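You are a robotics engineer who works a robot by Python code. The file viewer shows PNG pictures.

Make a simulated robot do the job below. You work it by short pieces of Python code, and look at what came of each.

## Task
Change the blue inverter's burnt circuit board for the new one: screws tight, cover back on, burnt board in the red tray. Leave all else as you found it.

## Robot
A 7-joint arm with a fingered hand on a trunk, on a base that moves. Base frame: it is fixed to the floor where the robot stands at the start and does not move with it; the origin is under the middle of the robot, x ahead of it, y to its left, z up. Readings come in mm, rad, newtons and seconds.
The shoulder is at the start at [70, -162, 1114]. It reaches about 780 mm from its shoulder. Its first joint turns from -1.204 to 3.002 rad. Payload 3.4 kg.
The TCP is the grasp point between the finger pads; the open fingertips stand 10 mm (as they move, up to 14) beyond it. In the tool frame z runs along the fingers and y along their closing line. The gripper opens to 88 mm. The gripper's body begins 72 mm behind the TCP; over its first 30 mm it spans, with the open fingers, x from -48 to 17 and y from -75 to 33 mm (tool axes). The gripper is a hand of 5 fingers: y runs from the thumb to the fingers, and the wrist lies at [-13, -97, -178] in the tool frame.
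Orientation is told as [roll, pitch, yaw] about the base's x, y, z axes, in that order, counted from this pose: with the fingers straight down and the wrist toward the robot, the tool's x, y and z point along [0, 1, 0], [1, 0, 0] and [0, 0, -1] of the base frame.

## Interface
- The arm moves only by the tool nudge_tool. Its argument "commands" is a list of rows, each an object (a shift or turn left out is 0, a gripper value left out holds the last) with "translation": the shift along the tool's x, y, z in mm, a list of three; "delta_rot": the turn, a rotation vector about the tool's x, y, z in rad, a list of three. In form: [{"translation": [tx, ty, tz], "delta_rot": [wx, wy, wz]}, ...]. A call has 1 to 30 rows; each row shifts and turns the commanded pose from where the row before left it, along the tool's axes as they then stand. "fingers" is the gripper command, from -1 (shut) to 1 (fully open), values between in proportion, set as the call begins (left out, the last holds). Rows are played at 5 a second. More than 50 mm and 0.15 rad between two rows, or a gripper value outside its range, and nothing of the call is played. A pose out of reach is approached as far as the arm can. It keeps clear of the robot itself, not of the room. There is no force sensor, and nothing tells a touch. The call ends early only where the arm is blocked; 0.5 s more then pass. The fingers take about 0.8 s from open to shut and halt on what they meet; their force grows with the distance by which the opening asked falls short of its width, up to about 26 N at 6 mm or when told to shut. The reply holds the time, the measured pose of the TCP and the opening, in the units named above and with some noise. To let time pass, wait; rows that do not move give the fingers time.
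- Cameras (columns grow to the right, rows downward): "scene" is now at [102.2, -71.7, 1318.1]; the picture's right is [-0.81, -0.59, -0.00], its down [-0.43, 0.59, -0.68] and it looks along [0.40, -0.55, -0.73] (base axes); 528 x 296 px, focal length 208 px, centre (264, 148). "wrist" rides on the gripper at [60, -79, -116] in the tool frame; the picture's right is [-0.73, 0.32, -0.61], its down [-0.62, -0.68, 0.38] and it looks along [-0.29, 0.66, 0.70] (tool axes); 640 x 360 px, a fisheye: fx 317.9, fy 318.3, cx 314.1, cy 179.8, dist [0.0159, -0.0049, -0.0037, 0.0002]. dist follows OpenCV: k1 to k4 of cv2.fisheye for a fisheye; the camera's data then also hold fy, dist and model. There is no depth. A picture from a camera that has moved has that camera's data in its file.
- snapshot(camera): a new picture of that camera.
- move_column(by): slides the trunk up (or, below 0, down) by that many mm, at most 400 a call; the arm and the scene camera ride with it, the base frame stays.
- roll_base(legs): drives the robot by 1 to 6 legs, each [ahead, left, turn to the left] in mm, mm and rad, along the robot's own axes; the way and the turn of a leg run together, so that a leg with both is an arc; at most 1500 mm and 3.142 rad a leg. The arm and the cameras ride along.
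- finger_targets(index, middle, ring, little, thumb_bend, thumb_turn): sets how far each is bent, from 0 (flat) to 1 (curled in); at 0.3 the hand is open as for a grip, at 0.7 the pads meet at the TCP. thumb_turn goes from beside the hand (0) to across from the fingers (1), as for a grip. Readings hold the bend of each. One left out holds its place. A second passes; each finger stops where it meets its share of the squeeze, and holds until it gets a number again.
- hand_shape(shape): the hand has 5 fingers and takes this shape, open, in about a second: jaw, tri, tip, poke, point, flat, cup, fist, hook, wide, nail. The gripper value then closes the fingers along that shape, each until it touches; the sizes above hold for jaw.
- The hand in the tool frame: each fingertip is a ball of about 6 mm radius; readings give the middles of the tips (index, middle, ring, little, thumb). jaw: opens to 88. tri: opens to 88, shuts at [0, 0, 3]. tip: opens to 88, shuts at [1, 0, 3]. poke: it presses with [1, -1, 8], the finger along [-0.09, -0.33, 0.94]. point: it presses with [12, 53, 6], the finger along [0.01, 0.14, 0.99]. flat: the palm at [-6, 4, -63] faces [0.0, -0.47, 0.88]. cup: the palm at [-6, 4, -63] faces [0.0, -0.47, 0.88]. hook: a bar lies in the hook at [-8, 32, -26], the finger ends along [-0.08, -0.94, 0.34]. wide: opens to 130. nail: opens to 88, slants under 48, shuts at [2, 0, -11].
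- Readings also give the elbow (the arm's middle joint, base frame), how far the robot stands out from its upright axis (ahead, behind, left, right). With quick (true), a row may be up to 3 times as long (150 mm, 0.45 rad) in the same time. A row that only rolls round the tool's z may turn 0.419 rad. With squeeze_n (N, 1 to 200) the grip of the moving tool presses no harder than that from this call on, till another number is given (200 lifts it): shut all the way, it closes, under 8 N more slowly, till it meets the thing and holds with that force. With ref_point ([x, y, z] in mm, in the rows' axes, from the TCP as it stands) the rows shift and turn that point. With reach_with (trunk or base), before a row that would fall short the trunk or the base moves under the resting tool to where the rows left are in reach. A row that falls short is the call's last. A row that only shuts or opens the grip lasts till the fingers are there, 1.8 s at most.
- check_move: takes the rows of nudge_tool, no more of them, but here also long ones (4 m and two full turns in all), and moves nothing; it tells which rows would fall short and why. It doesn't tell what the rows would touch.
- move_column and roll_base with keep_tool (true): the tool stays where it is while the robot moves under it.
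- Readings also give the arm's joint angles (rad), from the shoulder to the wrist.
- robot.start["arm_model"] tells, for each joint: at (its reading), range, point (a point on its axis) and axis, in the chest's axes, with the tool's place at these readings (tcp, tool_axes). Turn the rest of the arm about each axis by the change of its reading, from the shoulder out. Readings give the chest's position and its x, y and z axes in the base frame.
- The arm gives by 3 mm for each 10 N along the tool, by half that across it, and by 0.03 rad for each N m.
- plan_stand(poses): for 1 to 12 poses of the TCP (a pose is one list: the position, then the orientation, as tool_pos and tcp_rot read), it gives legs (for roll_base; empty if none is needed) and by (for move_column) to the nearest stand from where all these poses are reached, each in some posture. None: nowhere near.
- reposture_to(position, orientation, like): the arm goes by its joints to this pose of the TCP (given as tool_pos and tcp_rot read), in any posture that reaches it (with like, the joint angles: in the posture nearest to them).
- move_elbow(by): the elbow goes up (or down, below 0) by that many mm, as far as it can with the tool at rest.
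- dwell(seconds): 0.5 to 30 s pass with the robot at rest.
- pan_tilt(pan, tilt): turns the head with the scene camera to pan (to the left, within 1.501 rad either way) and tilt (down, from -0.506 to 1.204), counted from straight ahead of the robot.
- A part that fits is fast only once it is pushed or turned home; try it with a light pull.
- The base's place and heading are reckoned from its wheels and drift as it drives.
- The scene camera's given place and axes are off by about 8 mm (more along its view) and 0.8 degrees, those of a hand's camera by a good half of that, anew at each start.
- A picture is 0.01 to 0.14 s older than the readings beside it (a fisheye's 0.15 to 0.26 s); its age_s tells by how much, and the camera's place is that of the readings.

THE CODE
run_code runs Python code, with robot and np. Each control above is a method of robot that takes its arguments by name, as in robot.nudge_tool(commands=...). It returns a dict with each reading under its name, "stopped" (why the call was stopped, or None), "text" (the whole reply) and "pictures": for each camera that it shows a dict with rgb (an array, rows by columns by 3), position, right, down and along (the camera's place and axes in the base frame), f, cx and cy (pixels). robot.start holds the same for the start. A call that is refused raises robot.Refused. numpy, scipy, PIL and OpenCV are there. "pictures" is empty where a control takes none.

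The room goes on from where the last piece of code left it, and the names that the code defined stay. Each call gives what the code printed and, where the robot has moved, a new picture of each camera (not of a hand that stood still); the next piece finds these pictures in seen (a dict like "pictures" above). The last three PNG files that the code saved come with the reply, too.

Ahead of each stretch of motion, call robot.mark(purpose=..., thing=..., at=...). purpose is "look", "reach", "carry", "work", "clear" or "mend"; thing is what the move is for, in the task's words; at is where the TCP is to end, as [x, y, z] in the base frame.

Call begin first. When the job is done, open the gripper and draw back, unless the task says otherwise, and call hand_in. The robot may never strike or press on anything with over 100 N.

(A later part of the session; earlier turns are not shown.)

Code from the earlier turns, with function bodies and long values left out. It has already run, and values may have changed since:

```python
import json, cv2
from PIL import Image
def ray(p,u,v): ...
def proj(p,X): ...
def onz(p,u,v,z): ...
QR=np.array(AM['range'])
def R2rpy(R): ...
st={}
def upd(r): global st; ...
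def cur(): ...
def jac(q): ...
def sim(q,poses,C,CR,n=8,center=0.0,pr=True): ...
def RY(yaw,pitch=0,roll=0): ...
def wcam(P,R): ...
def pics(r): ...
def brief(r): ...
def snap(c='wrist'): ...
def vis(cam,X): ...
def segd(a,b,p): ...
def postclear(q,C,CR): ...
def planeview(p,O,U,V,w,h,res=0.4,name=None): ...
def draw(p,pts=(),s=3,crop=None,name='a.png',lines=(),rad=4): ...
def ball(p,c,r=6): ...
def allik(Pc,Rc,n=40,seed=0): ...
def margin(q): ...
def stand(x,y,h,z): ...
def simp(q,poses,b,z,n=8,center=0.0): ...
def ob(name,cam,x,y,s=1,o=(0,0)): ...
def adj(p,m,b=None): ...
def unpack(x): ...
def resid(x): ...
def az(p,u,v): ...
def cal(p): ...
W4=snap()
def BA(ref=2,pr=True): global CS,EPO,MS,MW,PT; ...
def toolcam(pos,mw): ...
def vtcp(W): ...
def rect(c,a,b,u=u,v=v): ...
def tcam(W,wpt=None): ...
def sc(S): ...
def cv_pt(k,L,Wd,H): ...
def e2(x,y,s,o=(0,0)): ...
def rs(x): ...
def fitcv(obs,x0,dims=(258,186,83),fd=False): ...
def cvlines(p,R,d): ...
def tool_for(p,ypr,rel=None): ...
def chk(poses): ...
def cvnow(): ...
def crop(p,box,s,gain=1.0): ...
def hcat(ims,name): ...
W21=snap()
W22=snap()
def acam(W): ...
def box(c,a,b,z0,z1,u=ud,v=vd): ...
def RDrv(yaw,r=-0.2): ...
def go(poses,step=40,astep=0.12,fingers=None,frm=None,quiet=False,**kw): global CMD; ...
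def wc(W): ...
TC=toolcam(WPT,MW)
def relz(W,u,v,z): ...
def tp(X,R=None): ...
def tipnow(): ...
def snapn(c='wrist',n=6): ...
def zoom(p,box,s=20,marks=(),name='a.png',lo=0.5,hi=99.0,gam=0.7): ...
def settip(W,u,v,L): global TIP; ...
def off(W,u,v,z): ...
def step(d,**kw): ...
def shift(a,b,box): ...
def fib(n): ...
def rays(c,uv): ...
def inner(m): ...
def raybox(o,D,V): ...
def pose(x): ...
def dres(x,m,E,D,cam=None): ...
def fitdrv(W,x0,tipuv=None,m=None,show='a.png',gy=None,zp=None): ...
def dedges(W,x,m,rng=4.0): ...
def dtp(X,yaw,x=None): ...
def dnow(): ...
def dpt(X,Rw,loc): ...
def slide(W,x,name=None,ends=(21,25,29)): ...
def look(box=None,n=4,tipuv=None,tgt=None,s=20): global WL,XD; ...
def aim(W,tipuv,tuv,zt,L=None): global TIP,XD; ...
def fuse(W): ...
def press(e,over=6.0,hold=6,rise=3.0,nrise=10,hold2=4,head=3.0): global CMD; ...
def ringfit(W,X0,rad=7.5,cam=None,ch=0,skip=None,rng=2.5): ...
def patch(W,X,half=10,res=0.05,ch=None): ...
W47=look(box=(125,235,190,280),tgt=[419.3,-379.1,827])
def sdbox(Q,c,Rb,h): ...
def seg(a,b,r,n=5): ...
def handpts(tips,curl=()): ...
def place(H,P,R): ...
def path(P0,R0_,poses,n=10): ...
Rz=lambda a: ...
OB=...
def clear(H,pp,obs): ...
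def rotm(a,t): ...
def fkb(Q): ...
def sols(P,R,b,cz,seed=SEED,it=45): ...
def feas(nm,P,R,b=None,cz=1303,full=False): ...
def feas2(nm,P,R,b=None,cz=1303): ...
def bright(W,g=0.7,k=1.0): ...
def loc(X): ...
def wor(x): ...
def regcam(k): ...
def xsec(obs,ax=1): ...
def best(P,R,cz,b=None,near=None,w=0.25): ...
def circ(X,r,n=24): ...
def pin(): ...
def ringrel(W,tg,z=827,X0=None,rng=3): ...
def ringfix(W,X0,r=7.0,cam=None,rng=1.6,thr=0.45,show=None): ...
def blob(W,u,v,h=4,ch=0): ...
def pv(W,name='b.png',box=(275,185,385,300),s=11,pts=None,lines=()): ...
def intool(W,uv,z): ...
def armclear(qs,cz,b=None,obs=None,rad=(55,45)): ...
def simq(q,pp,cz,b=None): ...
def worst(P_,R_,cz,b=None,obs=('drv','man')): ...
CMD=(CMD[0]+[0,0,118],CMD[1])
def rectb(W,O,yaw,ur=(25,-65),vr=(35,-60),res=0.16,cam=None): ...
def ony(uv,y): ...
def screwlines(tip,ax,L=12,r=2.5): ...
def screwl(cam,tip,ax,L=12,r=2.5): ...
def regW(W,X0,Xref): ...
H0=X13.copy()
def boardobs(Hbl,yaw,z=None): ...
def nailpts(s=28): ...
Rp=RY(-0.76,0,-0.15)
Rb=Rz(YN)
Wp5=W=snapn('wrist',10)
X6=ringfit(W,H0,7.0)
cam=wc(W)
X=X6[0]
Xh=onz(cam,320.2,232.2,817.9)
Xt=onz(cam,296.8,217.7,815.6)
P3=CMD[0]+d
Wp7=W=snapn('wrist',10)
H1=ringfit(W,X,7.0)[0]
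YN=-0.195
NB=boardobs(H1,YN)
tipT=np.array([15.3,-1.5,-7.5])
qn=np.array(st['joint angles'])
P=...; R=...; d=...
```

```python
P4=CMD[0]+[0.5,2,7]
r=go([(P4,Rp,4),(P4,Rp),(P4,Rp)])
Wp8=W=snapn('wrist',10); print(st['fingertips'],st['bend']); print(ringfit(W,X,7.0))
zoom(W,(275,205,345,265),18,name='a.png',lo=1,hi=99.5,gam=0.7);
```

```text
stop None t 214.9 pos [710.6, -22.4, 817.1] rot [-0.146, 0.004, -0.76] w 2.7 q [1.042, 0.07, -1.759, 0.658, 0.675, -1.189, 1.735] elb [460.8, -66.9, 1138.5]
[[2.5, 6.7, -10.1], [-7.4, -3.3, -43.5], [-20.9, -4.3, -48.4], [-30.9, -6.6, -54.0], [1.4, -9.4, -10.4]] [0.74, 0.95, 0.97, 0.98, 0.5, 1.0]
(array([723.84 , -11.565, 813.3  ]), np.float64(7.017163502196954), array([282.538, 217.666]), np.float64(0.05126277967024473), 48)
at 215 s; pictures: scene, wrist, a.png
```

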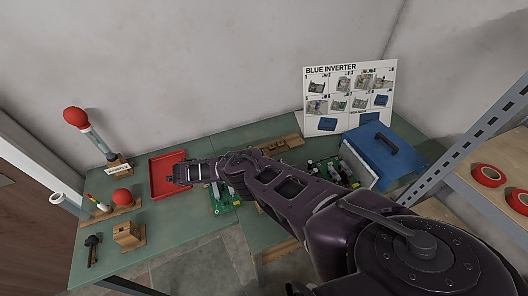

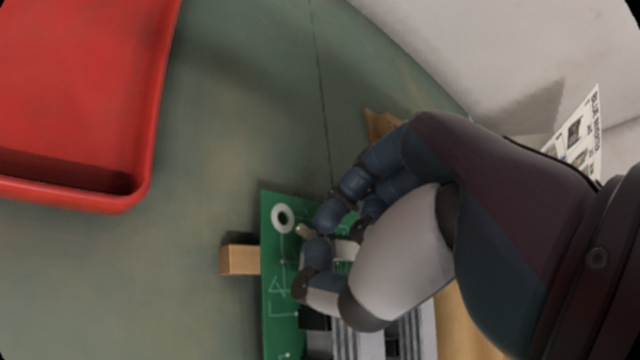

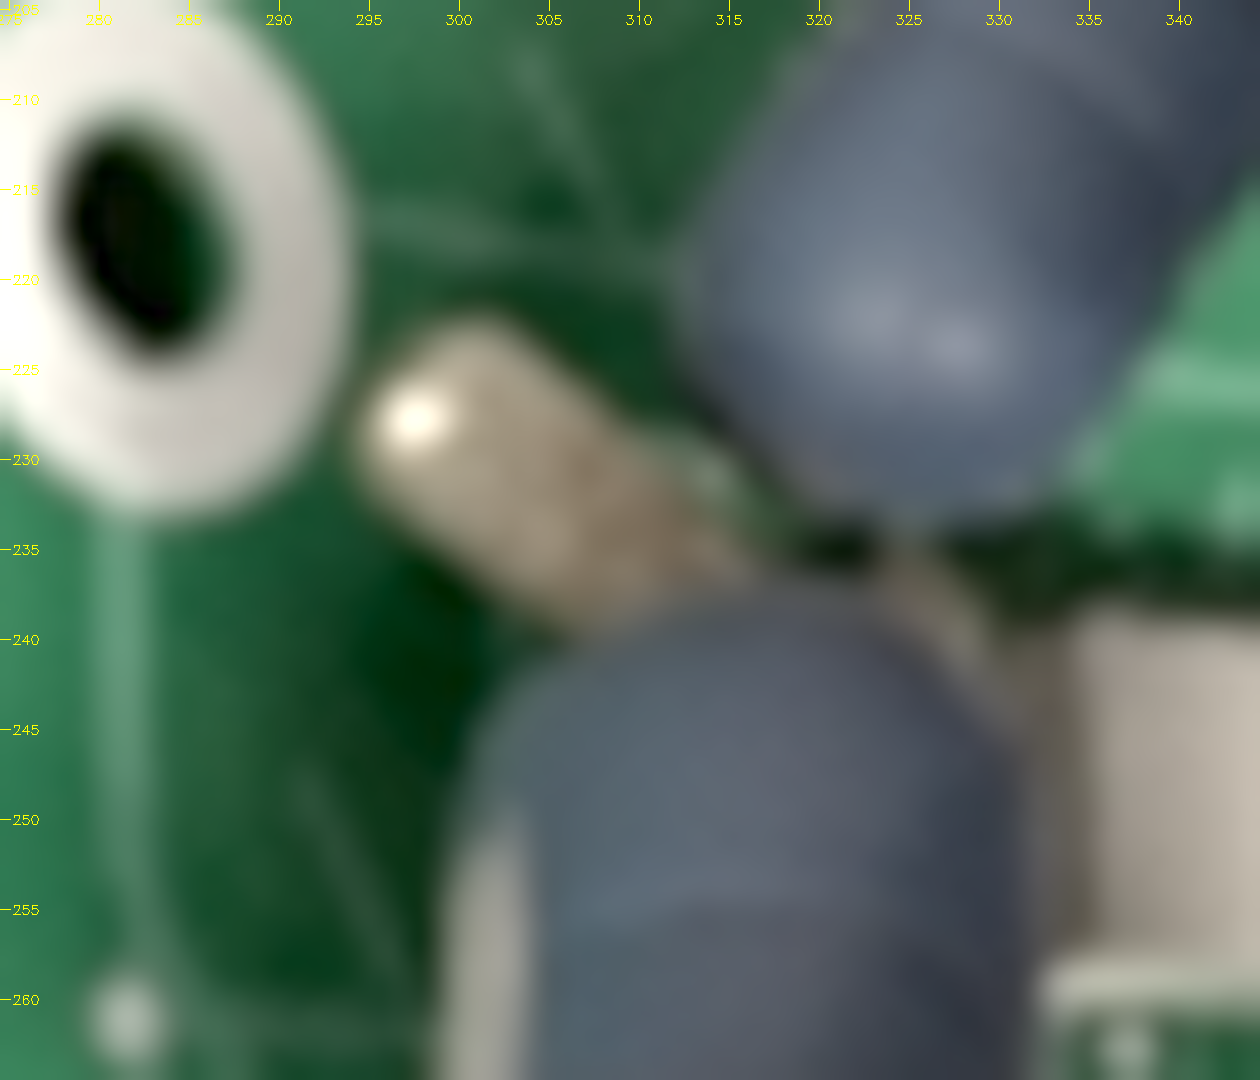

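```python
print(st['time_s'])
H1=np.array([723.9,-11.6,813.3]); NB=boardobs(H1,YN); NB['bench']=(np.array([700,0,750.]),np.eye(3),np.array([200,400,50.])); NB['tray']=(np.array([845,115,808.]),Rz(-0.18),np.array([100,72,9.]))
def rayT(u,v): return ray(TC,u,v)
o,d=rayT(297.3,227.3)
for y in (-4,-2.6,-1.5,0): print('tip',o+d*((y-o[1])/d[1]))
tipT=np.array([13.0,-2.5,-6.4]); qn=np.array(st['joint angles'])
for cz in (1230,1200):
 q1,_=simq(qn,[cur()]*3,cz); q1=q1[-1]; print(cz,q1.round(2),armclear([q1],cz))
 for yaw in (-0.3,-0.1,0.1):
  for roll,pitch in ((-1.0,0.0),(-1.0,0.2),(-1.15,0.2)):
    R=RY(yaw,pitch,roll); P=H1+[0,0,-4]-R@tipT
    Hh=nailpts(16); d={k:round(float((sdbox(place(Hh,P,R),*o_)-Hh[:,3]).min()),1) for k,o_ in NB.items() if k in('Lfin','tray')}
    pp=path(*cur(),[(P,R)],10); qs,me=simq(q1,pp,cz)
    axw=R@np.array([0.99,0,0.12]); print('  ',yaw,roll,pitch,'tilt',round(np.degrees(np.arccos(-axw[2]))),d,'err',round(me,1),qs[-1].round(2),armclear(qs,cz),'cam',(P+R@[60,-79,-116]).round())
```

```text
214.9
tip [13.474 -4.    -7.79 ]
tip [12.573 -2.6   -5.743]
tip [11.864 -1.5   -4.135]
tip [10.898  0.    -1.943]
1230 [ 1.14  0.07 -1.76  0.62  0.8  -1.19  1.61] {'drv': 53, 'slide': 118, 'blk': 151, 'man': 101, 'lpl': 199}
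   -0.3 -1.0 0.0 tilt 26 {'Lfin': 6.8, 'tray': 28.8} err 27.8 [ 0.87 -0.29 -0.52  0.3  -0.89 -1.39  0.73] {'drv': 103, 'slide': 151, 'blk': 178, 'man': 142, 'lpl': 240} cam [686. 123. 829.]
   -0.3 -1.0 0.2 tilt 28 {'Lfin': 8.0, 'tray': 28.4} err 30.4 [ 1.02 -0.23 -1.36  0.22  0.12 -1.41  0.66] {'drv': 81, 'slide': 149, 'blk': 179, 'man': 124, 'lpl': 240} cam [691. 122. 844.]
   -0.3 -1.15 0.2 tilt 21 {'Lfin': 9.7, 'tray': 18.6} err 36.4 [ 1.11 -0.2  -2.19  0.33  0.85 -1.39  0.74] {'drv': 97, 'slide': 152, 'blk': 179, 'man': 141, 'lpl': 242} cam [688. 124. 826.]
   -0.1 -1.0 0.0 tilt 26 {'Lfin': 3.3, 'tray': 28.5} err 29.2 [ 1.01 -0.22 -1.87  0.29  0.35 -1.31  0.88] {'drv': 100, 'slide': 149, 'blk': 174, 'man': 141, 'lpl': 238} cam [660. 113. 829.]
   -0.1 -1.0 0.2 tilt 28 {'Lfin': 5.1, 'tray': 24.9} err 31.3 [ 0.95 -0.19 -1.09  0.29 -0.23 -1.34  0.54] {'drv': 99, 'slide': 149, 'blk': 169, 'man': 140, 'lpl': 231} cam [665. 113. 844.]
   -0.1 -1.15 0.2 tilt 21 {'Lfin': 6.0, 'tray': 16.7} err 27.0 [ 1.06 -0.25 -2.18  0.27  0.72 -1.33  0.67] {'drv': 102, 'slide': 151, 'blk': 178, 'man': 142, 'lpl': 240} cam [662. 114. 826.]
   0.1 -1.0 0.0 tilt 26 {'Lfin': -0.7, 'tray': 26.5} err 35.2 [ 1.04 -0.22 -2.41  0.25  0.77 -1.19  0.92] {'drv': 90, 'slide': 140, 'blk': 155, 'man': 133, 'lpl': 227} cam [636.  98. 829.]
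   0.1 -1.0 0.2 tilt 28 {'Lfin': 3.1, 'tray': 21.4} err 32.9 [ 1.09 -0.07 -1.92  0.6   0.47 -1.3   0.69] {'drv': 84, 'slide': 138, 'blk': 161, 'man': 131, 'lpl': 214} cam [641.  98. 844.]
   0.1 -1.15 0.2 tilt 21 {'Lfin': 3.6, 'tray': 13.9} err 28.4 [ 0.96 -0.26 -1.59  0.2   0.04 -1.2   0.54] {'drv': 101, 'slide': 150, 'blk': 176, 'man': 142, 'lpl': 238} cam [638. 100. 826.]
1200 [ 1.27 -0.12 -2.25  0.38  1.36 -1.17  1.52] {'drv': 88, 'slide': 145, 'blk': 175, 'man': 132, 'lpl': 232}
   -0.3 -1.0 0.0 tilt 26 {'Lfin': 6.8, 'tray': 28.8} err 11.9 [ 1.14 -0.28 -2.39  0.26  1.01 -1.4   0.94] {'drv': 80, 'slide': 147, 'blk': 175, 'man': 119, 'lpl': 242} cam [686. 123. 829.]
   -0.3 -1.0 0.2 tilt 28 {'Lfin': 8.0, 'tray': 28.4} err 17.7 [ 1.19 -0.23 -2.3   0.32  1.09 -1.39  0.76] {'drv': 79, 'slide': 147, 'blk': 175, 'man': 117, 'lpl': 240} cam [691. 122. 844.]
   -0.3 -1.15 0.2 tilt 21 {'Lfin': 9.7, 'tray': 18.6} err 27.3 [ 1.17 -0.24 -2.37  0.3   1.07 -1.4   0.7 ] {'drv': 79, 'slide': 148, 'blk': 175, 'man': 118, 'lpl': 237} cam [688. 124. 826.]
   -0.1 -1.0 0.0 tilt 26 {'Lfin': 3.3, 'tray': 28.5} err 0.0 [ 1.26 -0.21 -2.55  0.6   1.05 -1.33  1.08] {'drv': 81, 'slide': 147, 'blk': 175, 'man': 119, 'lpl': 241} cam [660. 113. 829.]
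   -0.1 -1.0 0.2 tilt 28 {'Lfin': 5.1, 'tray': 24.9} err 0.0 [ 1.17 -0.28 -2.55  0.25  1.26 -1.24  0.67] {'drv': 79, 'slide': 147, 'blk': 174, 'man': 117, 'lpl': 242} cam [665. 113. 844.]
   -0.1 -1.15 0.2 tilt 21 {'Lfin': 6.0, 'tray': 16.7} err 9.5 [ 1.15 -0.28 -2.43  0.31  1.01 -1.34  0.66] {'drv': 80, 'slide': 148, 'blk': 176, 'man': 119, 'lpl': 240} cam [662. 114. 826.]
   0.1 -1.0 0.0 tilt 26 {'Lfin': -0.7, 'tray': 26.5} err 0.0 [ 1.37 -0.12 -2.56  0.94  0.88 -1.29  1.22] {'drv': 82, 'slide': 146, 'blk': 168, 'man': 120, 'lpl': 243} cam [636.  98. 829.]
   0.1 -1.0 0.2 tilt 28 {'Lfin': 3.1, 'tray': 21.4} err 0.0 [ 1.36 -0.14 -2.54  0.81  1.06 -1.21  0.92] {'drv': 80, 'slide': 147, 'blk': 174, 'man': 118, 'lpl': 246} cam [641.  98. 844.]
   0.1 -1.15 0.2 tilt 21 {'Lfin': 3.6, 'tray': 13.9} err 0.0 [ 1.28 -0.2  -2.56  0.67  1.   -1.28  0.82] {'drv': 81, 'slide': 148, 'blk': 175, 'man': 120, 'lpl': 241} cam [638. 100. 826.]
at 215 s; pictures: none, as the robot has not moved
```

```python
robot.mark(purpose='carry',thing='screw to the new board\'s hole',at=[722,-20,822])
r=upd(robot.move_column(by=-120,keep_tool=True)); brief(r); CMD=cur()
Wp9=W=snapn('wrist',10); print(st['fingertips'],st['bend'],st['chest position']); print(ringfit(W,X,7.0))
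zoom(W,(275,205,345,265),18,name='a.png',lo=1,hi=99.5,gam=0.7);
```

```text
stop None t 217.2 pos [709.9, -23.0, 818.8] rot [-0.146, 0.004, -0.76] w 2.7 q [1.391, 0.257, -1.958, 1.199, 0.939, -1.408, 1.89] elb [496.2, -123.8, 1113.8]
[[2.5, 6.7, -10.1], [-7.4, -3.3, -43.5], [-20.9, -4.3, -48.4], [-30.9, -6.6, -54.0], [1.4, -9.4, -10.4]] [0.74, 0.95, 0.97, 0.98, 0.5, 1.0] [128.1, 89.5, 1179.1]
(array([723.683, -11.72 , 813.3  ]), np.float64(7.047258332525127), array([280.531, 216.41 ]), np.float64(0.04766871682272278), 48)
at 217 s; pictures: scene, wrist, a.png
```

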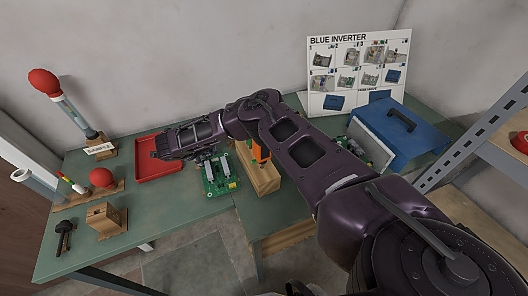

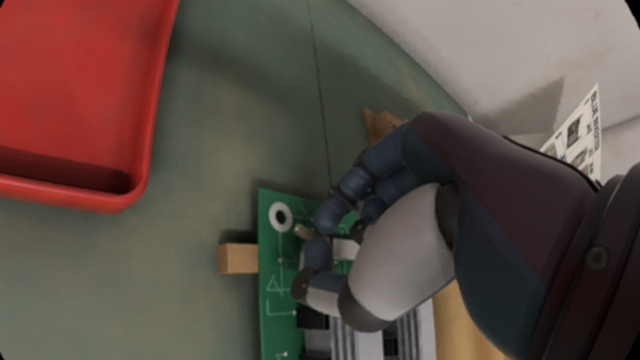

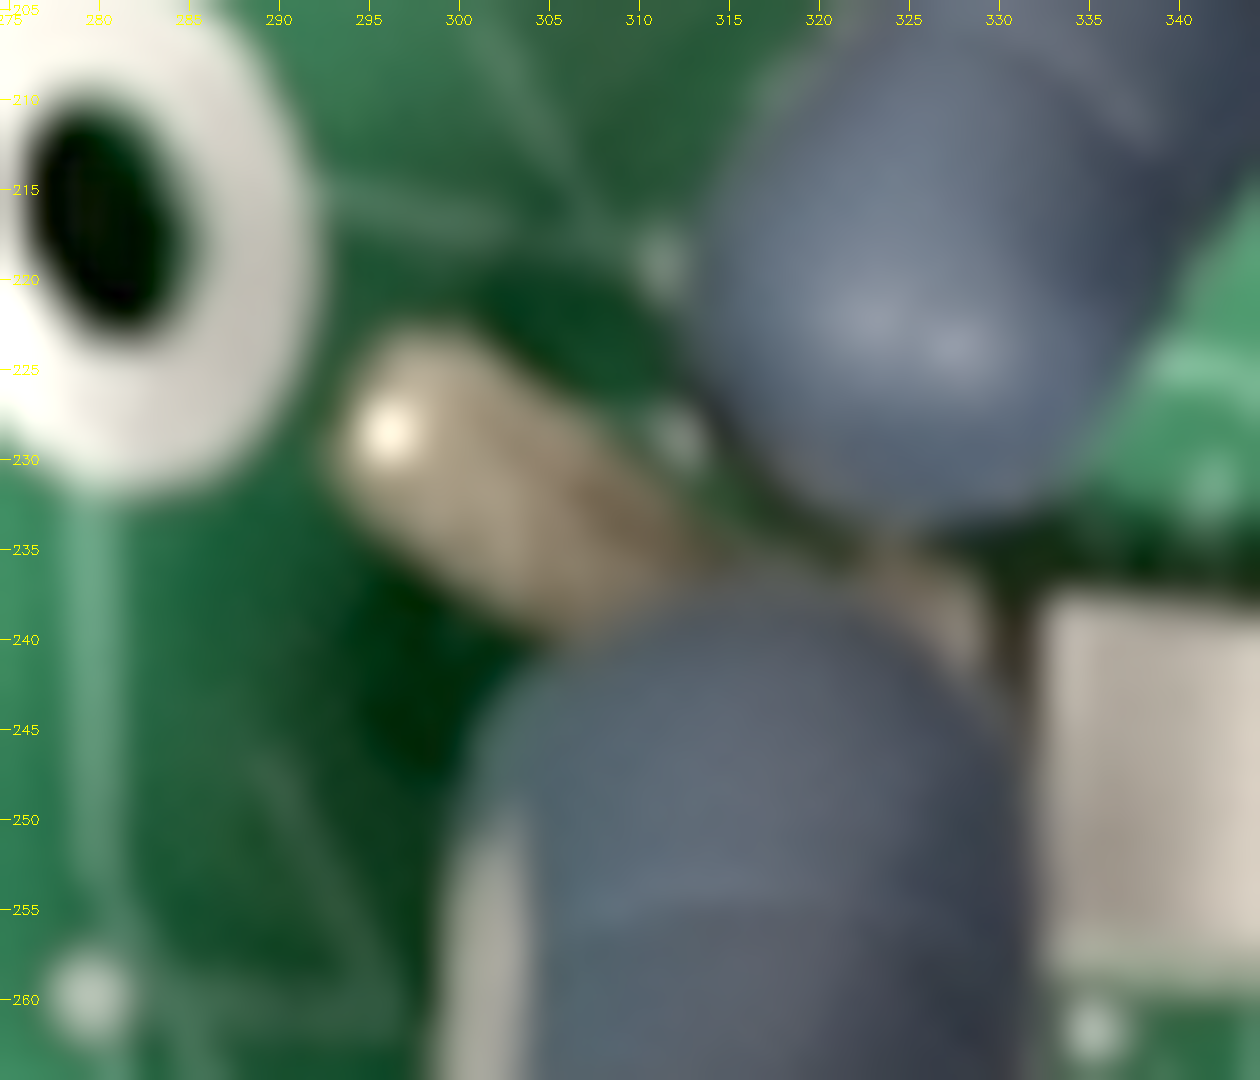

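```python
o,d=rayT(295.6,228.2); tipT=o+d*((-2.3-o[1])/d[1]); headT=np.array([-0.3,-1.8,-7.3]); axT=(tipT-headT)/np.linalg.norm(tipT-headT); print(tipT,axT)
H1=np.array([723.8,-11.65,813.3])
R5=RY(-0.15,0.12,-0.85); axw=R5@axT; print(axw,np.degrees(np.arccos(-axw[2])))
P5=H1-axw*3.5-R5@tipT
Rm_=RY(-0.55,0.05,-0.45); Pm_=H1+[-2,0,7]-Rm_@tipT
poses=[(Pm_,Rm_),(P5,R5)]
pp=path(*CMD,poses); clear(np.vstack([nailpts(16)]),pp,{k:NB[k] for k in('Lfin','conn','tray')})
print('tip z',min((p+r@tipT)[2] for p,r in pp))
qs,me=simq(np.array(st['joint angles']),pp,1179); print(me,qs[-1].round(2),armclear(qs,1179))
chk(poses)
```

```text
[12.335 -2.3   -3.92 ] [ 0.965 -0.038  0.258]
[-0.077  0.46  -0.885] 27.793442059780205
   Lfin 0.4 at step 0 pt [  2. -27. -18.  10.]
   conn 11.6 at step 0 pt [  2.   8. -11.   6.]
   tray 41.0 at step 19 pt [  8.  22. -62.  10.]
tip z 816.3962202282868
0.00010067299353150968 [ 1.37 -0.05 -2.23  0.8   0.99 -1.39  1.  ] {'drv': 30, 'slide': 117, 'blk': 155, 'man': 87, 'lpl': 184}
every row is in reach
fingertips at the last pose, as now bent (base frame): [[735.0, -16.0, 825.0], [731.0, 3.0, 855.0], [730.0, -2.0, 870.0], [729.0, -4.0, 881.0], [718.0, -14.0, 828.0]]
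at 217 s; pictures: scene, wrist
```

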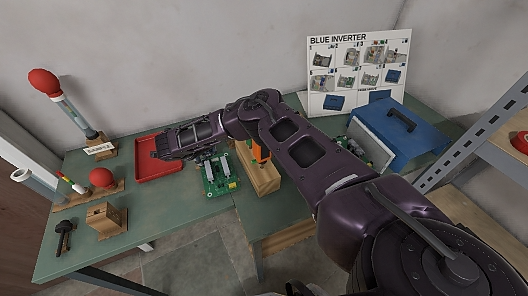

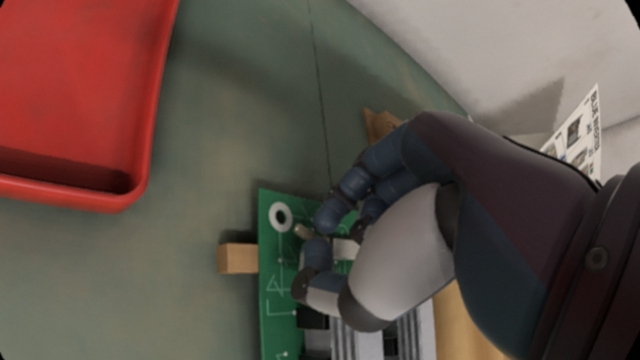

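```python
P5=H1-axw*4.5-R5@tipT; Pm_=H1+[0,1,11]-Rm_@tipT
r=go([(Pm_,Rm_),(P5,R5),(P5,R5),(P5,R5)],astep=0.125)
Wq1=W=snapn('wrist',10); print(st['fingertips'],st['bend'])
cam=wc(W); cb=dict(cam); cb['rgb']=bright(W,0.55)['rgb']
draw(cb,[H1],14,(262,190,345,265),'b.png',[circ(H1,7),circ(H1,3.05)]);
zoom(W,(265,195,335,255),18,name='a.png',lo=1,hi=99.5,gam=0.7);
```

```text
stop None t 219.5 pos [726.1, -25.7, 822.0] rot [-0.858, 0.119, -0.147] w 3.0 q [1.37, -0.049, -2.218, 0.812, 0.97, -1.41, 0.998] elb [491.3, -33.2, 1100.4]
[[2.5, 6.7, -10.1], [-7.4, -3.3, -43.5], [-20.9, -4.3, -48.4], [-30.9, -6.6, -54.0], [1.4, -9.4, -10.4]] [0.74, 0.95, 0.97, 0.98, 0.5, 1.0]
at 220 s; pictures: scene, wrist, b.png, a.png
```

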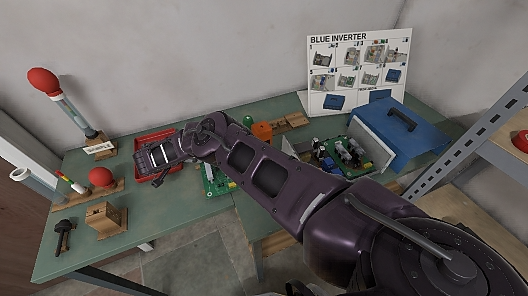

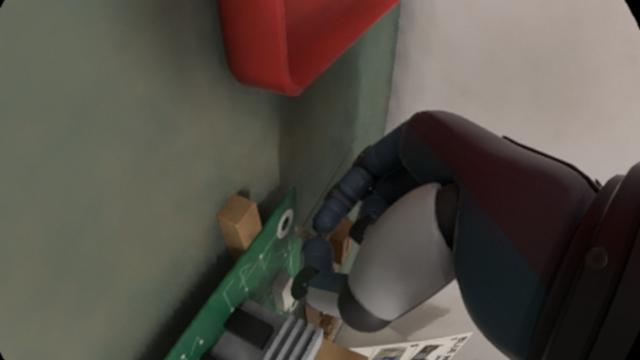

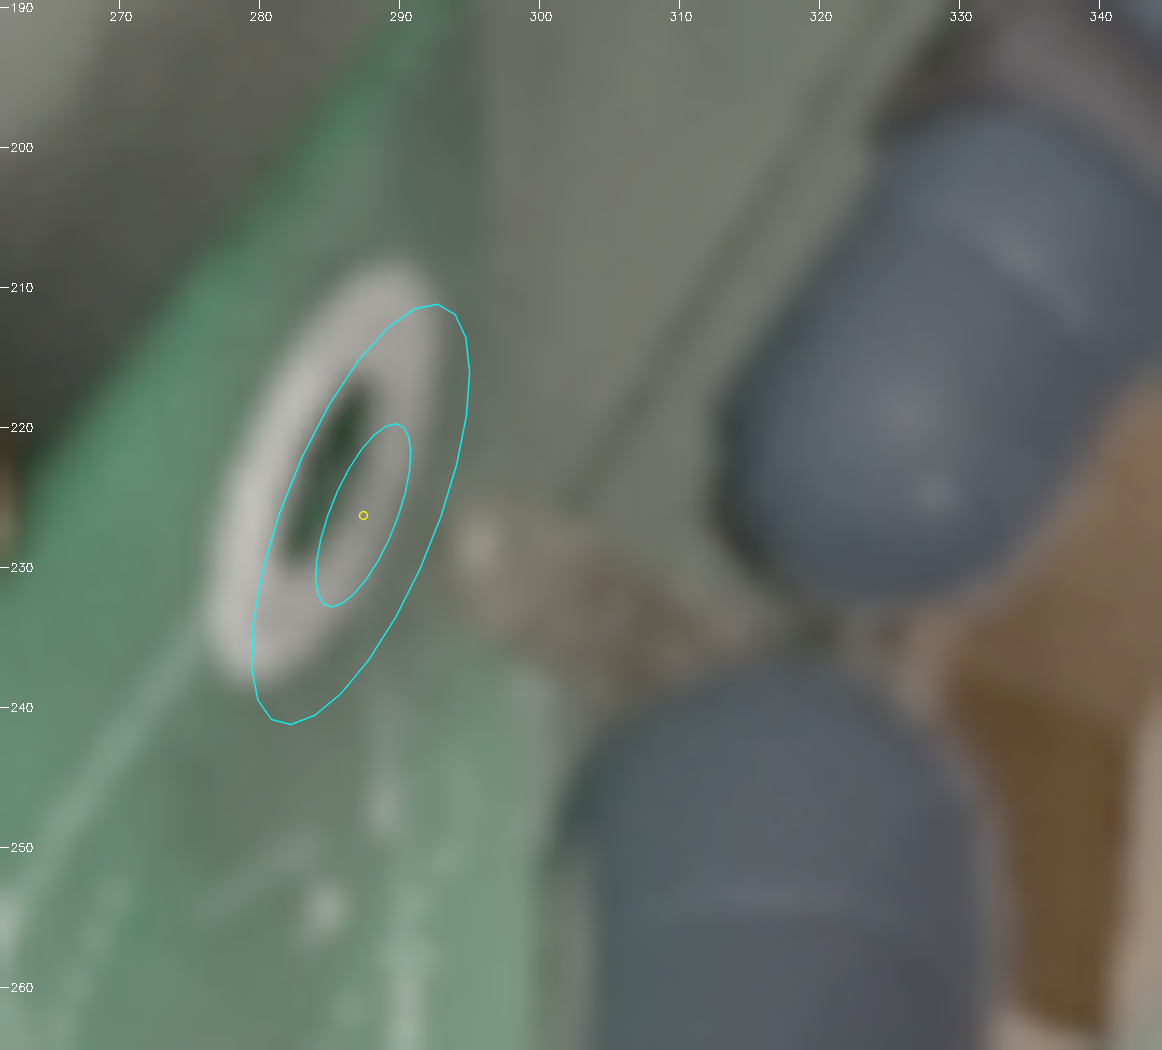

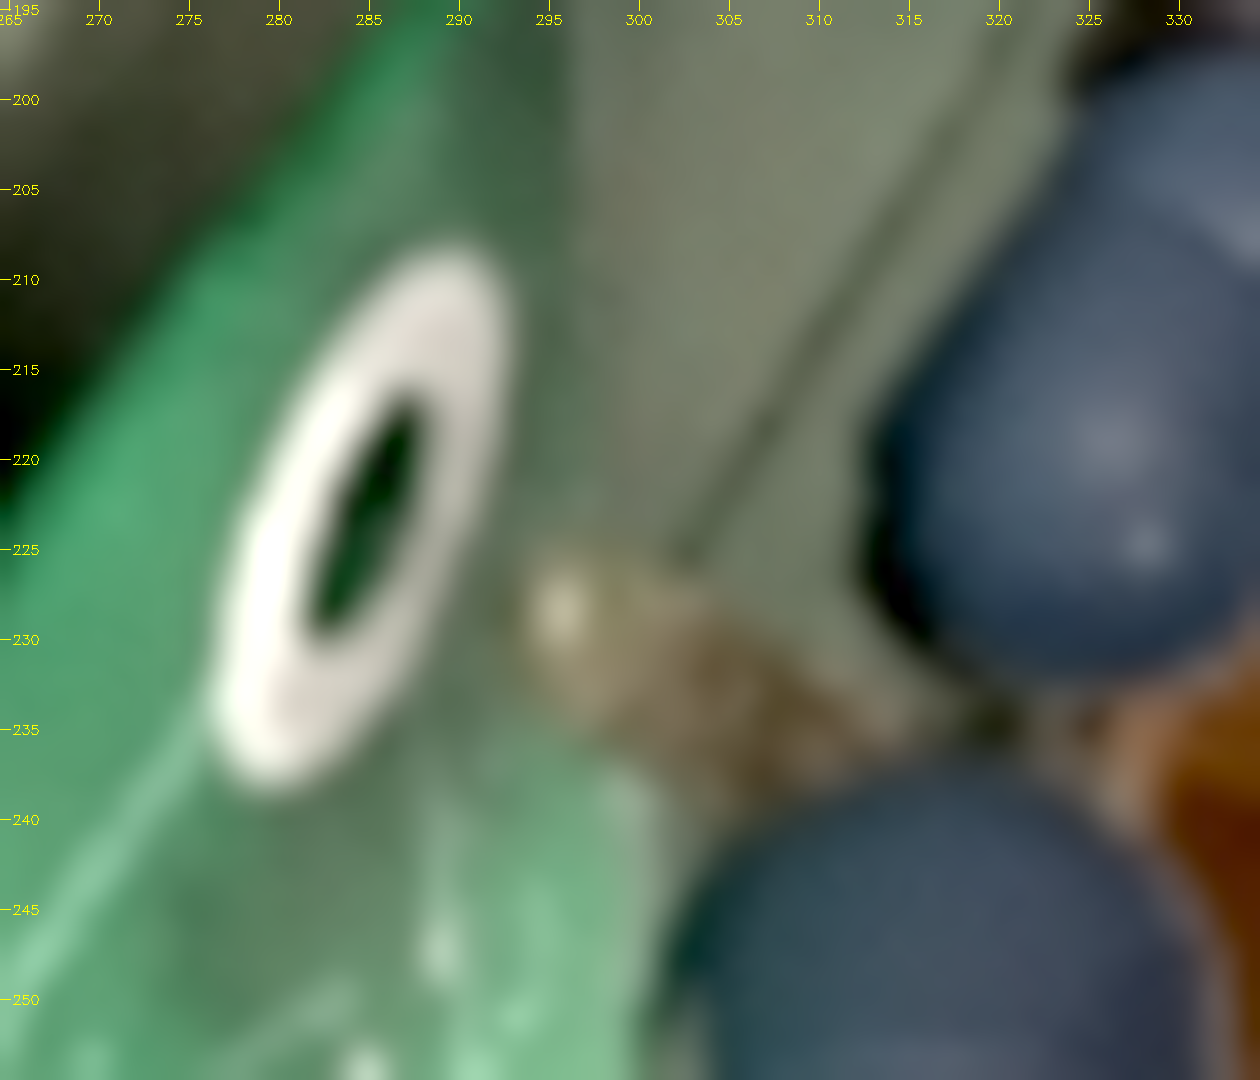

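```python
P,R=cur()
o,d=rayT(294.7,228.8); tipT=o+d*((-2.3-o[1])/d[1]); axT=(tipT-headT)/np.linalg.norm(tipT-headT); axw=R@axT
hT0=R.T@(H1-P); o2,d2=rayT(284.7,223.4); d2=d2/np.linalg.norm(d2); hT=o2+d2*((hT0-o2)@d2)
print('hole in tool',hT0,hT,'tip',tipT,'offset world',R@(hT-tipT),'axis',axw,'cmd-meas',CMD[0]-P)
off=R@(hT-tipT)
P6=CMD[0]+off+[0,-0.4,0]; P7=P6+np.array([0,1.0,-3.0])
r=go([(P6,R5,3),(P7,R5,2),(P7,R5),(P7,R5)])
Wq2=W=snapn('wrist',10); print(st['fingertips'],st['bend'])
zoom(W,(275,200,345,260),18,name='a.png',lo=1,hi=99.5,gam=0.7);
```

```text
hole in tool [15.793 -3.27  -4.274] [17.782 -3.478 -3.372] tip [12.251 -2.3   -3.1  ] offset world [-1.068  4.022 -3.839] axis [-0.09   0.397 -0.913] cmd-meas [-0.56   0.558  1.637]
stop None t 220.8 pos [724.5, -19.7, 815.5] rot [-0.857, 0.118, -0.148] w 2.7 q [1.347, -0.07, -2.217, 0.773, 0.967, -1.403, 0.995] elb [494.1, -24.6, 1093.6]
[[2.5, 6.7, -10.1], [-7.4, -3.3, -43.5], [-20.9, -4.3, -48.4], [-30.9, -6.6, -54.0], [1.4, -9.4, -10.4]] [0.74, 0.95, 0.97, 0.98, 0.5, 1.0]
at 221 s; pictures: scene, wrist, a.png
```

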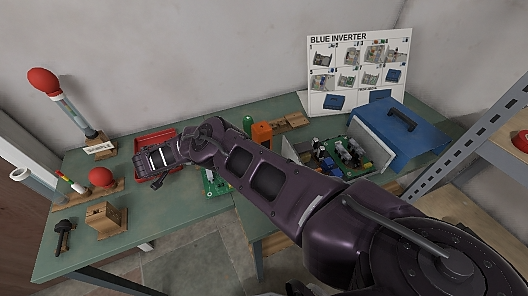

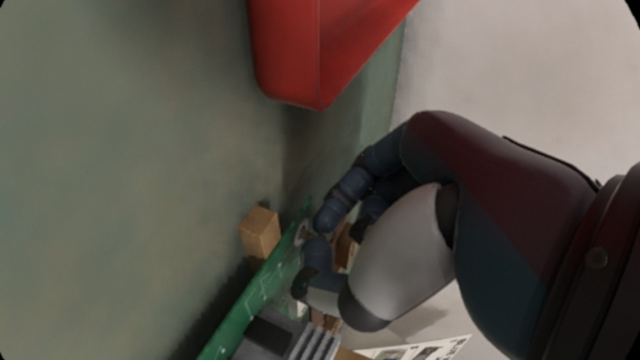

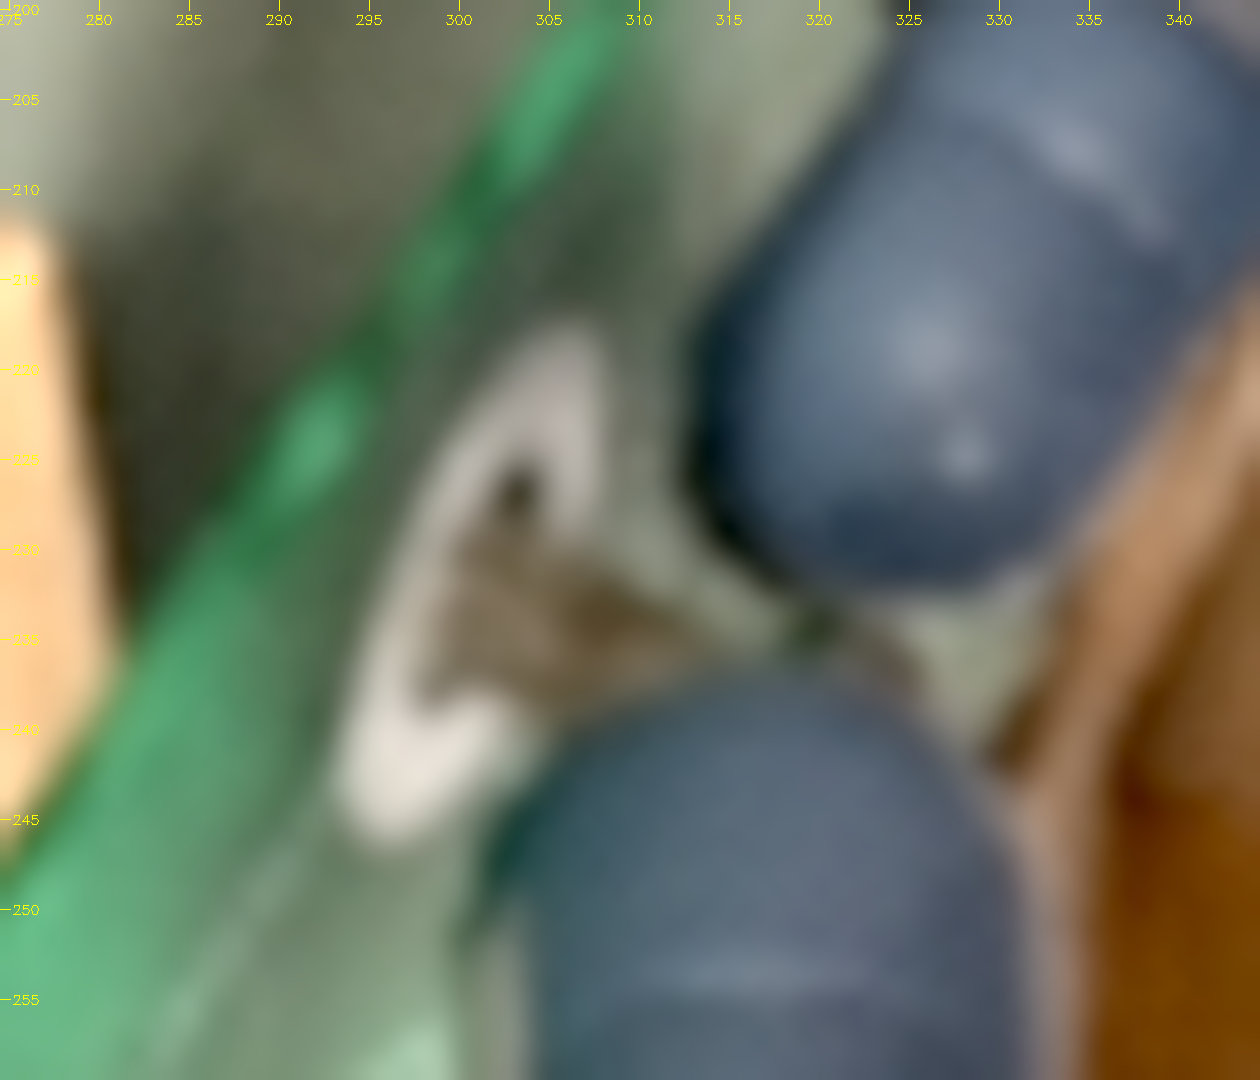

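```python
P8=CMD[0]+np.array([-0.3,2.8,-1.8])
r=go([(P8,R5,2),(P8,R5)])
robot.mark(purpose='clear',thing='screw in the new board',at=P8.round().tolist())
r=go([(P8,R5)]*3,fingers=15/44-1,squeeze_n=20)
Wq3=W=snapn('wrist',10); print(st['fingertips'],st['bend'])
zoom(W,(280,200,350,260),18,name='a.png',lo=1,hi=99.5,gam=0.7);
```

```text
stop None t 221.5 pos [725.9, -18.7, 814.4] rot [-0.857, 0.116, -0.148] w 2.7 q [1.337, -0.082, -2.217, 0.749, 0.965, -1.398, 0.988] elb [489.1, -21.0, 1088.7]
stop None t 222.9 pos [725.9, -18.6, 814.1] rot [-0.857, 0.116, -0.148] w 16.8 q [1.337, -0.082, -2.217, 0.749, 0.965, -1.398, 0.988] elb [489.1, -21.0, 1088.7]
[[1.8, 13.3, -9.6], [-7.0, -3.8, -40.4], [-21.4, -6.7, -47.5], [-31.2, -7.6, -52.6], [2.5, -14.1, -11.2]] [0.72, 0.93, 0.95, 0.97, 0.5, 1.0]
at 223 s; pictures: scene, wrist, a.png
```

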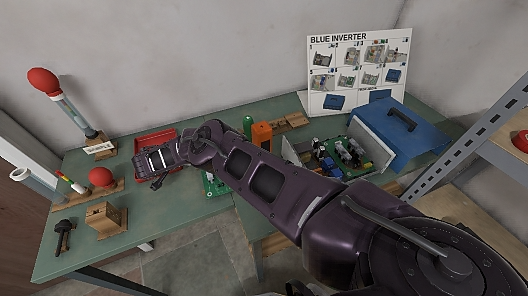

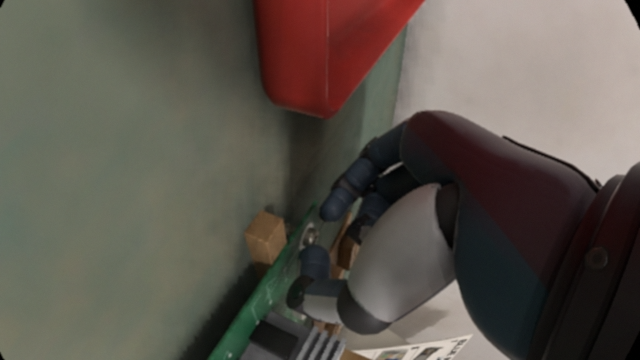

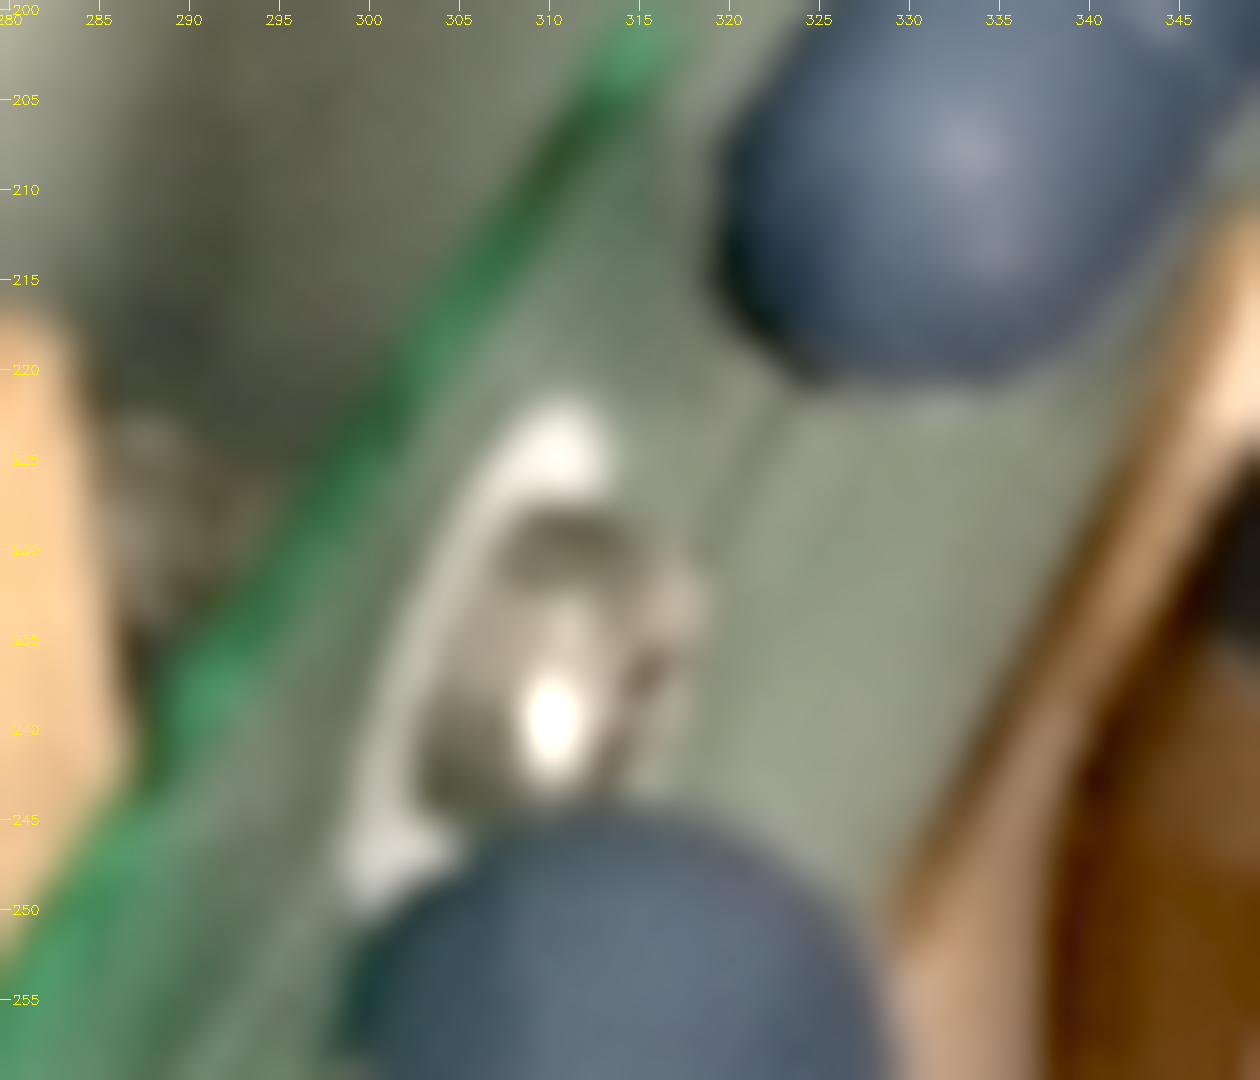

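```python
S=snapn('scene',6)
Image.fromarray(cv2.resize(S['rgb'][110:215,265:400],None,fx=10,fy=10,interpolation=cv2.INTER_CUBIC)).save('c.png')
names=[k for k,v in globals().items() if isinstance(v,dict) and 'rgb' in v and 'tcp' in v and v['rgb'].shape[1]==640 and k[0]=='W']
FLc=np.array([419.3,-379.1,826.5])
for k in names:
    v=globals()[k]; 
    try:
        u=proj(wc(v),FLc); print(k,v['tcp'][0].round(),u.round(),round(np.linalg.norm(v['position']-FLc)),end=' | ')
    except Exception as e: pass
print(); print({k:(o[0].round(),o[2]) for k,o in OB.items()}); print(QR.round(2))
```

```text
W0 [417. -31. 960.] [440. 398.] 481 | W1 [ 465.   58. 1160.] [367. 425.] 671 | W2 [ 498. -200. 1129.] [275. 388.] 490 | W3 [ 590. -487. 1082.] [228. 564.] 374 | W [726. -19. 814.] [249. 512.] 558 | Wn [ 556. -144.  988.] [306. 436.] 429 | W4 [ 413. -368. 1078.] [188. 292.] 382 | W5 [ 490. -368. 1077.] [166. 354.] 375 | W6 [ 491. -368. 1001.] [183. 363.] 301 | Wc [ 548. -403. 1010.] [123. 400.] 310 | W7 [ 485. -366.  926.] [218. 365.] 231 | W8 [ 485. -365.  925.] [219. 367.] 230 | W9 [ 486. -367.  947.] [208. 365.] 250 | W10 [ 486. -364. 1040.] [179. 353.] 342 | W11 [ 508. -499. 1042.] [115. 412.] 344 | W12 [ 508. -499. 1042.] [115. 412.] 344 | W13 [ 508. -463. 1048.] [148. 398.] 348 | W14 [ 491. -532. 1042.] [ 75. 535.] 290 | W15 [ 436. -654. 1024.] [127. 657.] 298 | W16 [ 441. -662.  909.] [295. 688.] 220 | W17 [ 442. -641.  895.] [365. 684.] 190 | W18 [ 441. -643.  892.] [362. 683.] 190 | W19 [ 448. -599.  952.] [139. 600.] 254 | W20 [ 447. -481.  976.] [112. 364.] 266 | W21 [ 400. -425.  977.] [150. 257.] 274 | W22 [ 444. -253. 1047.] [282. 333.] 396 | W23 [ 561. -149. 1055.] [268. 443.] 461 | W24 [ 556. -149. 1028.] [283. 447.] 444 | W25 [ 556. -147.  986.] [308. 458.] 416 | W26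 [ 556. -147.  987.] [308. 456.] 418 | W27 [ 555. -148. 1077.] [259. 436.] 479 | W28 [ 551. -405. 1021.] [127. 400.] 323 | W29 [ 548. -404. 1008.] [132. 403.] 309 | W30 [ 548. -404. 1008.] [132. 403.] 309 | W31 [ 548. -403. 1037.] [125. 394.] 337 | W32 [ 554. -219.  995.] [308. 412.] 388 | W33 [ 550. -238.  981.] [304. 413.] 366 | W34 [ 550. -244.  979.] [301. 413.] 359 | W35 [ 552. -200.  990.] [322. 410.] 398 | WL [ 556. -144.  989.] [306. 436.] 430 | W36 [ 553. -404. 1022.] [119. 399.] 323 | W37 [ 548. -403. 1012.] [123. 398.] 313 | Wa [ 540. -481. 1010.] [ 27. 363.] 294 | Wb [ 548. -403. 1010.] [123. 400.] 310 | W38 [ 548. -404. 1036.] [115. 388.] 336 | W39 [ 534. -484. 1022.] [ 24. 351.] 305 | W40 [ 537. -484. 1012.] [ 24. 358.] 297 | W41 [ 538. -485. 1036.] [ 24. 352.] 321 | W42 [ 419. -380. 1022.] [155. 258.] 314 | W43 [ 419. -378. 1012.] [161. 257.] 309 | W44 [ 419. -376. 1009.] [163. 260.] 306 | W45 [ 418. -378. 1037.] [154. 259.] 331 | W45b [ 418. -378. 1037.] [154. 259.] 331 | W46 [ 418. -377. 1009.] [163. 259.] 306 | W47 [ 425. -377. 1064.] [145. 265.] 357 | W48 [ 560. -149. 1060.] [263. 423.] 473 | W49 [ 556. -147. 1053.] [268. 422.] 469 | W50 [ 555. -145. 1040.] [277. 424.] 464 | W51 [ 556. -144.  989.] [306. 436.] 430 | W52 [ 556. -144.  988.] [306. 436.] 429 | Wp [ 425. -377. 1064.] [144. 265.] 355 | W53 [ 547. -399. 1024.] [164. 414.] 331 | W54 [ 552. -403.  874.] [222. 487.] 197 | W55 [ 552. -404.  841.] [290. 509.] 178 | W56 [ 551. -405.  837.] [292. 513.] 176 | W57 [ 552. -406.  840.] [288. 513.] 177 | W57b [ 552. -406.  840.] [288. 513.] 177 | W58 [ 552. -405.  836.] [298. 519.] 172 | W59 [ 552. -406.  836.] [298. 519.] 171 | W60 [ 551. -405.  838.] [306. 522.] 167 | W61 [ 551. -405.  864.] [273. 505.] 188 | W62 [ 552. -405.  859.] [269. 498.] 194 |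 W63 [ 550. -407.  825.] [278. 523.] 163 | W64 [ 550. -406.  821.] [286. 527.] 161 | W65 [ 551. -407.  820.] [286. 529.] 160 | W66 [ 551. -407.  851.] [246. 501.] 182 | W67 [728.  -6. 835.] [524. 479.] 550 | W68 [726.  -6. 819.] [535. 478.] 547 | W69 [726.  -5. 819.] [535. 478.] 547 | W70 [726.  -4. 813.] [539. 478.] 547 | W71 [724.  -6. 814.] [491. 476.] 556 | W72 [723.  -8. 811.] [493. 477.] 556 | W73 [724.  -7. 812.] [492. 477.] 558 | W74 [721. -10. 809.] [493. 476.] 553 | W75 [721. -14. 810.] [493. 476.] 551 | W76 [721. -14. 810.] [493. 476.] 551 | W77 [719. -15. 830.] [495. 466.] 551 | Wp1 [712. -24. 813.] [519. 390.] 555 | Wp2 [713. -24. 813.] [519. 390.] 555 | Wp3 [712. -25. 809.] [522. 389.] 553 | Wp4 [714. -22. 816.] [517. 390.] 558 | Wp5 [714. -22. 816.] [517. 390.] 557 | Wk [714. -22. 816.] [517. 390.] 557 | Wp6 [708. -25. 811.] [519. 388.] 551 | Wp7 [710. -25. 810.] [521. 389.] 552 | Wp8 [711. -22. 817.] [516. 388.] 556 | Wp9 [710. -23. 819.] [516. 388.] 554 | Wq1 [726. -26. 822.] [242. 511.] 553 | Wq2 [724. -20. 816.] [248. 511.] 556 | Wq3 [726. -19. 814.] [249. 512.] 558 | 
{'drv': (array([ 558., -147.,  976.]), array([20.6, 20.6, 53. ])), 'slide': (array([ 557., -141.,  914.]), array([25.5,  4. ,  3.5])), 'blk': (array([ 603., -152.,  835.]), array([100,  34,  35])), 'man': (array([ 641., -154.,  935.]), array([15, 15, 62])), 'lpl': (array([ 514., -242.,  852.]), array([95. ,  5. , 51.5]))}
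[[-1.15  2.97]
 [-0.4   2.57]
 [-2.57  2.57]
 [ 0.03  2.51]
 [-2.86  2.86]
 [-1.41  1.41]
 [-3.    3.  ]]
at 223 s; pictures: c.png
```

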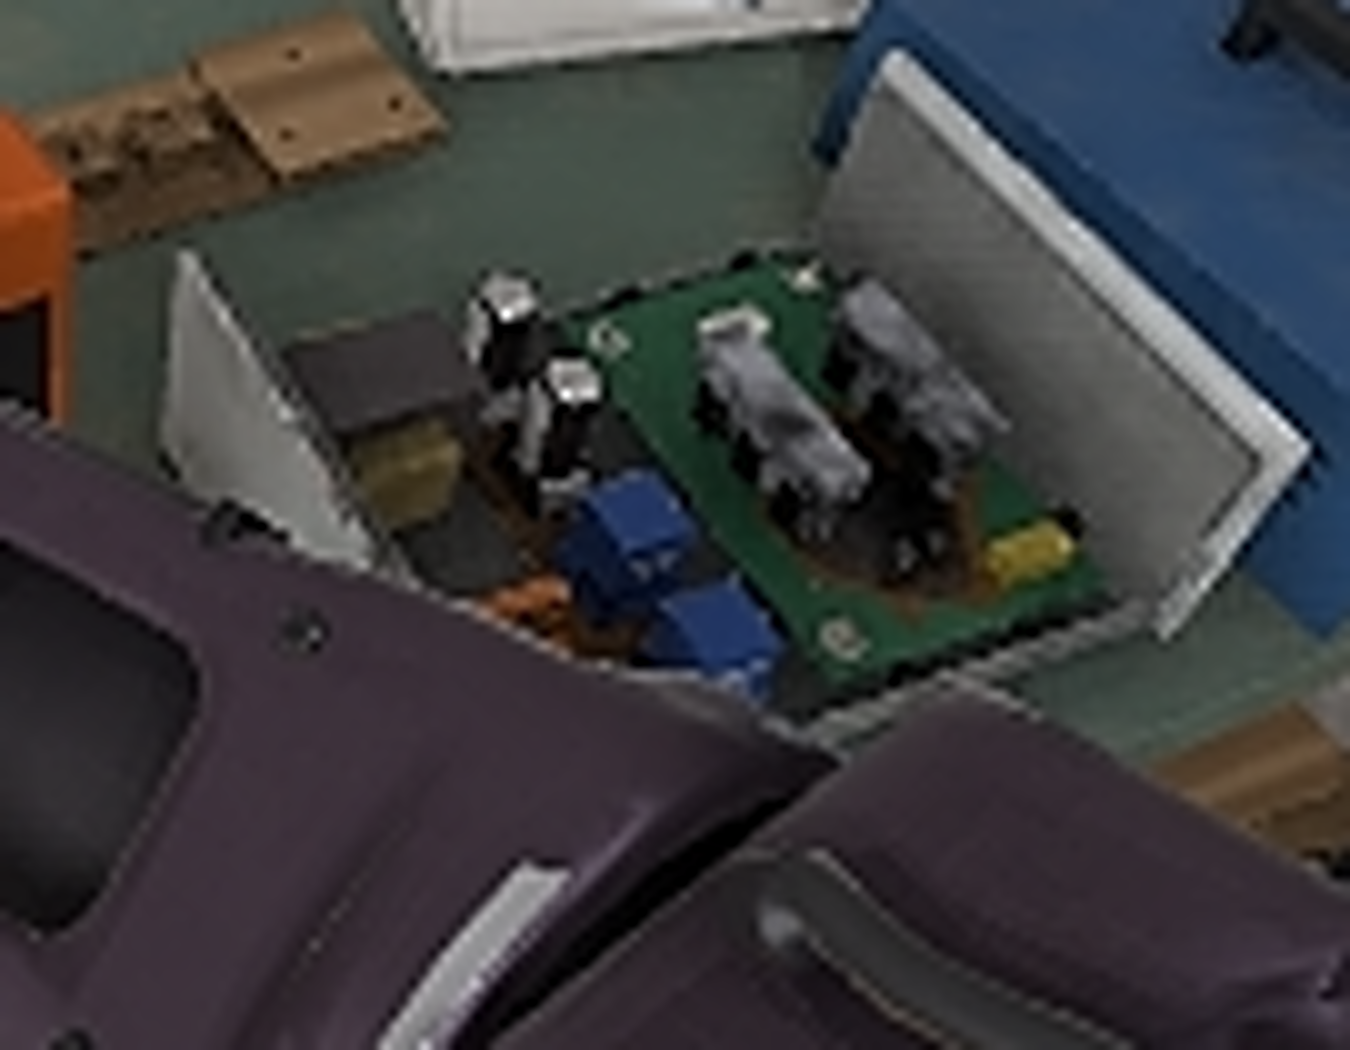

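```python
def crop(Wk,c,h=75,s=6):
    b=(max(0,int(c[0]-h)),max(0,int(c[1]-h-25)),int(c[0]+h),min(360,int(c[1]+h))); cb=dict(wc(Wk)); cb['rgb']=bright(Wk,0.6)['rgb']; return draw(cb,[FLc],s,b,None)
a=crop(W21,(150,257)); b=crop(W22,(282,310)); 
h=min(a.shape[0],b.shape[0]); Image.fromarray(np.hstack([a[:h],b[:h]])).save('a.png')
a=crop(W4,(188,292)); b=crop(W47,(145,265)); h=min(a.shape[0],b.shape[0]); Image.fromarray(np.hstack([a[:h],b[:h]])).save('b.png')
```

```text
at 223 s; pictures: a.png, b.png
```

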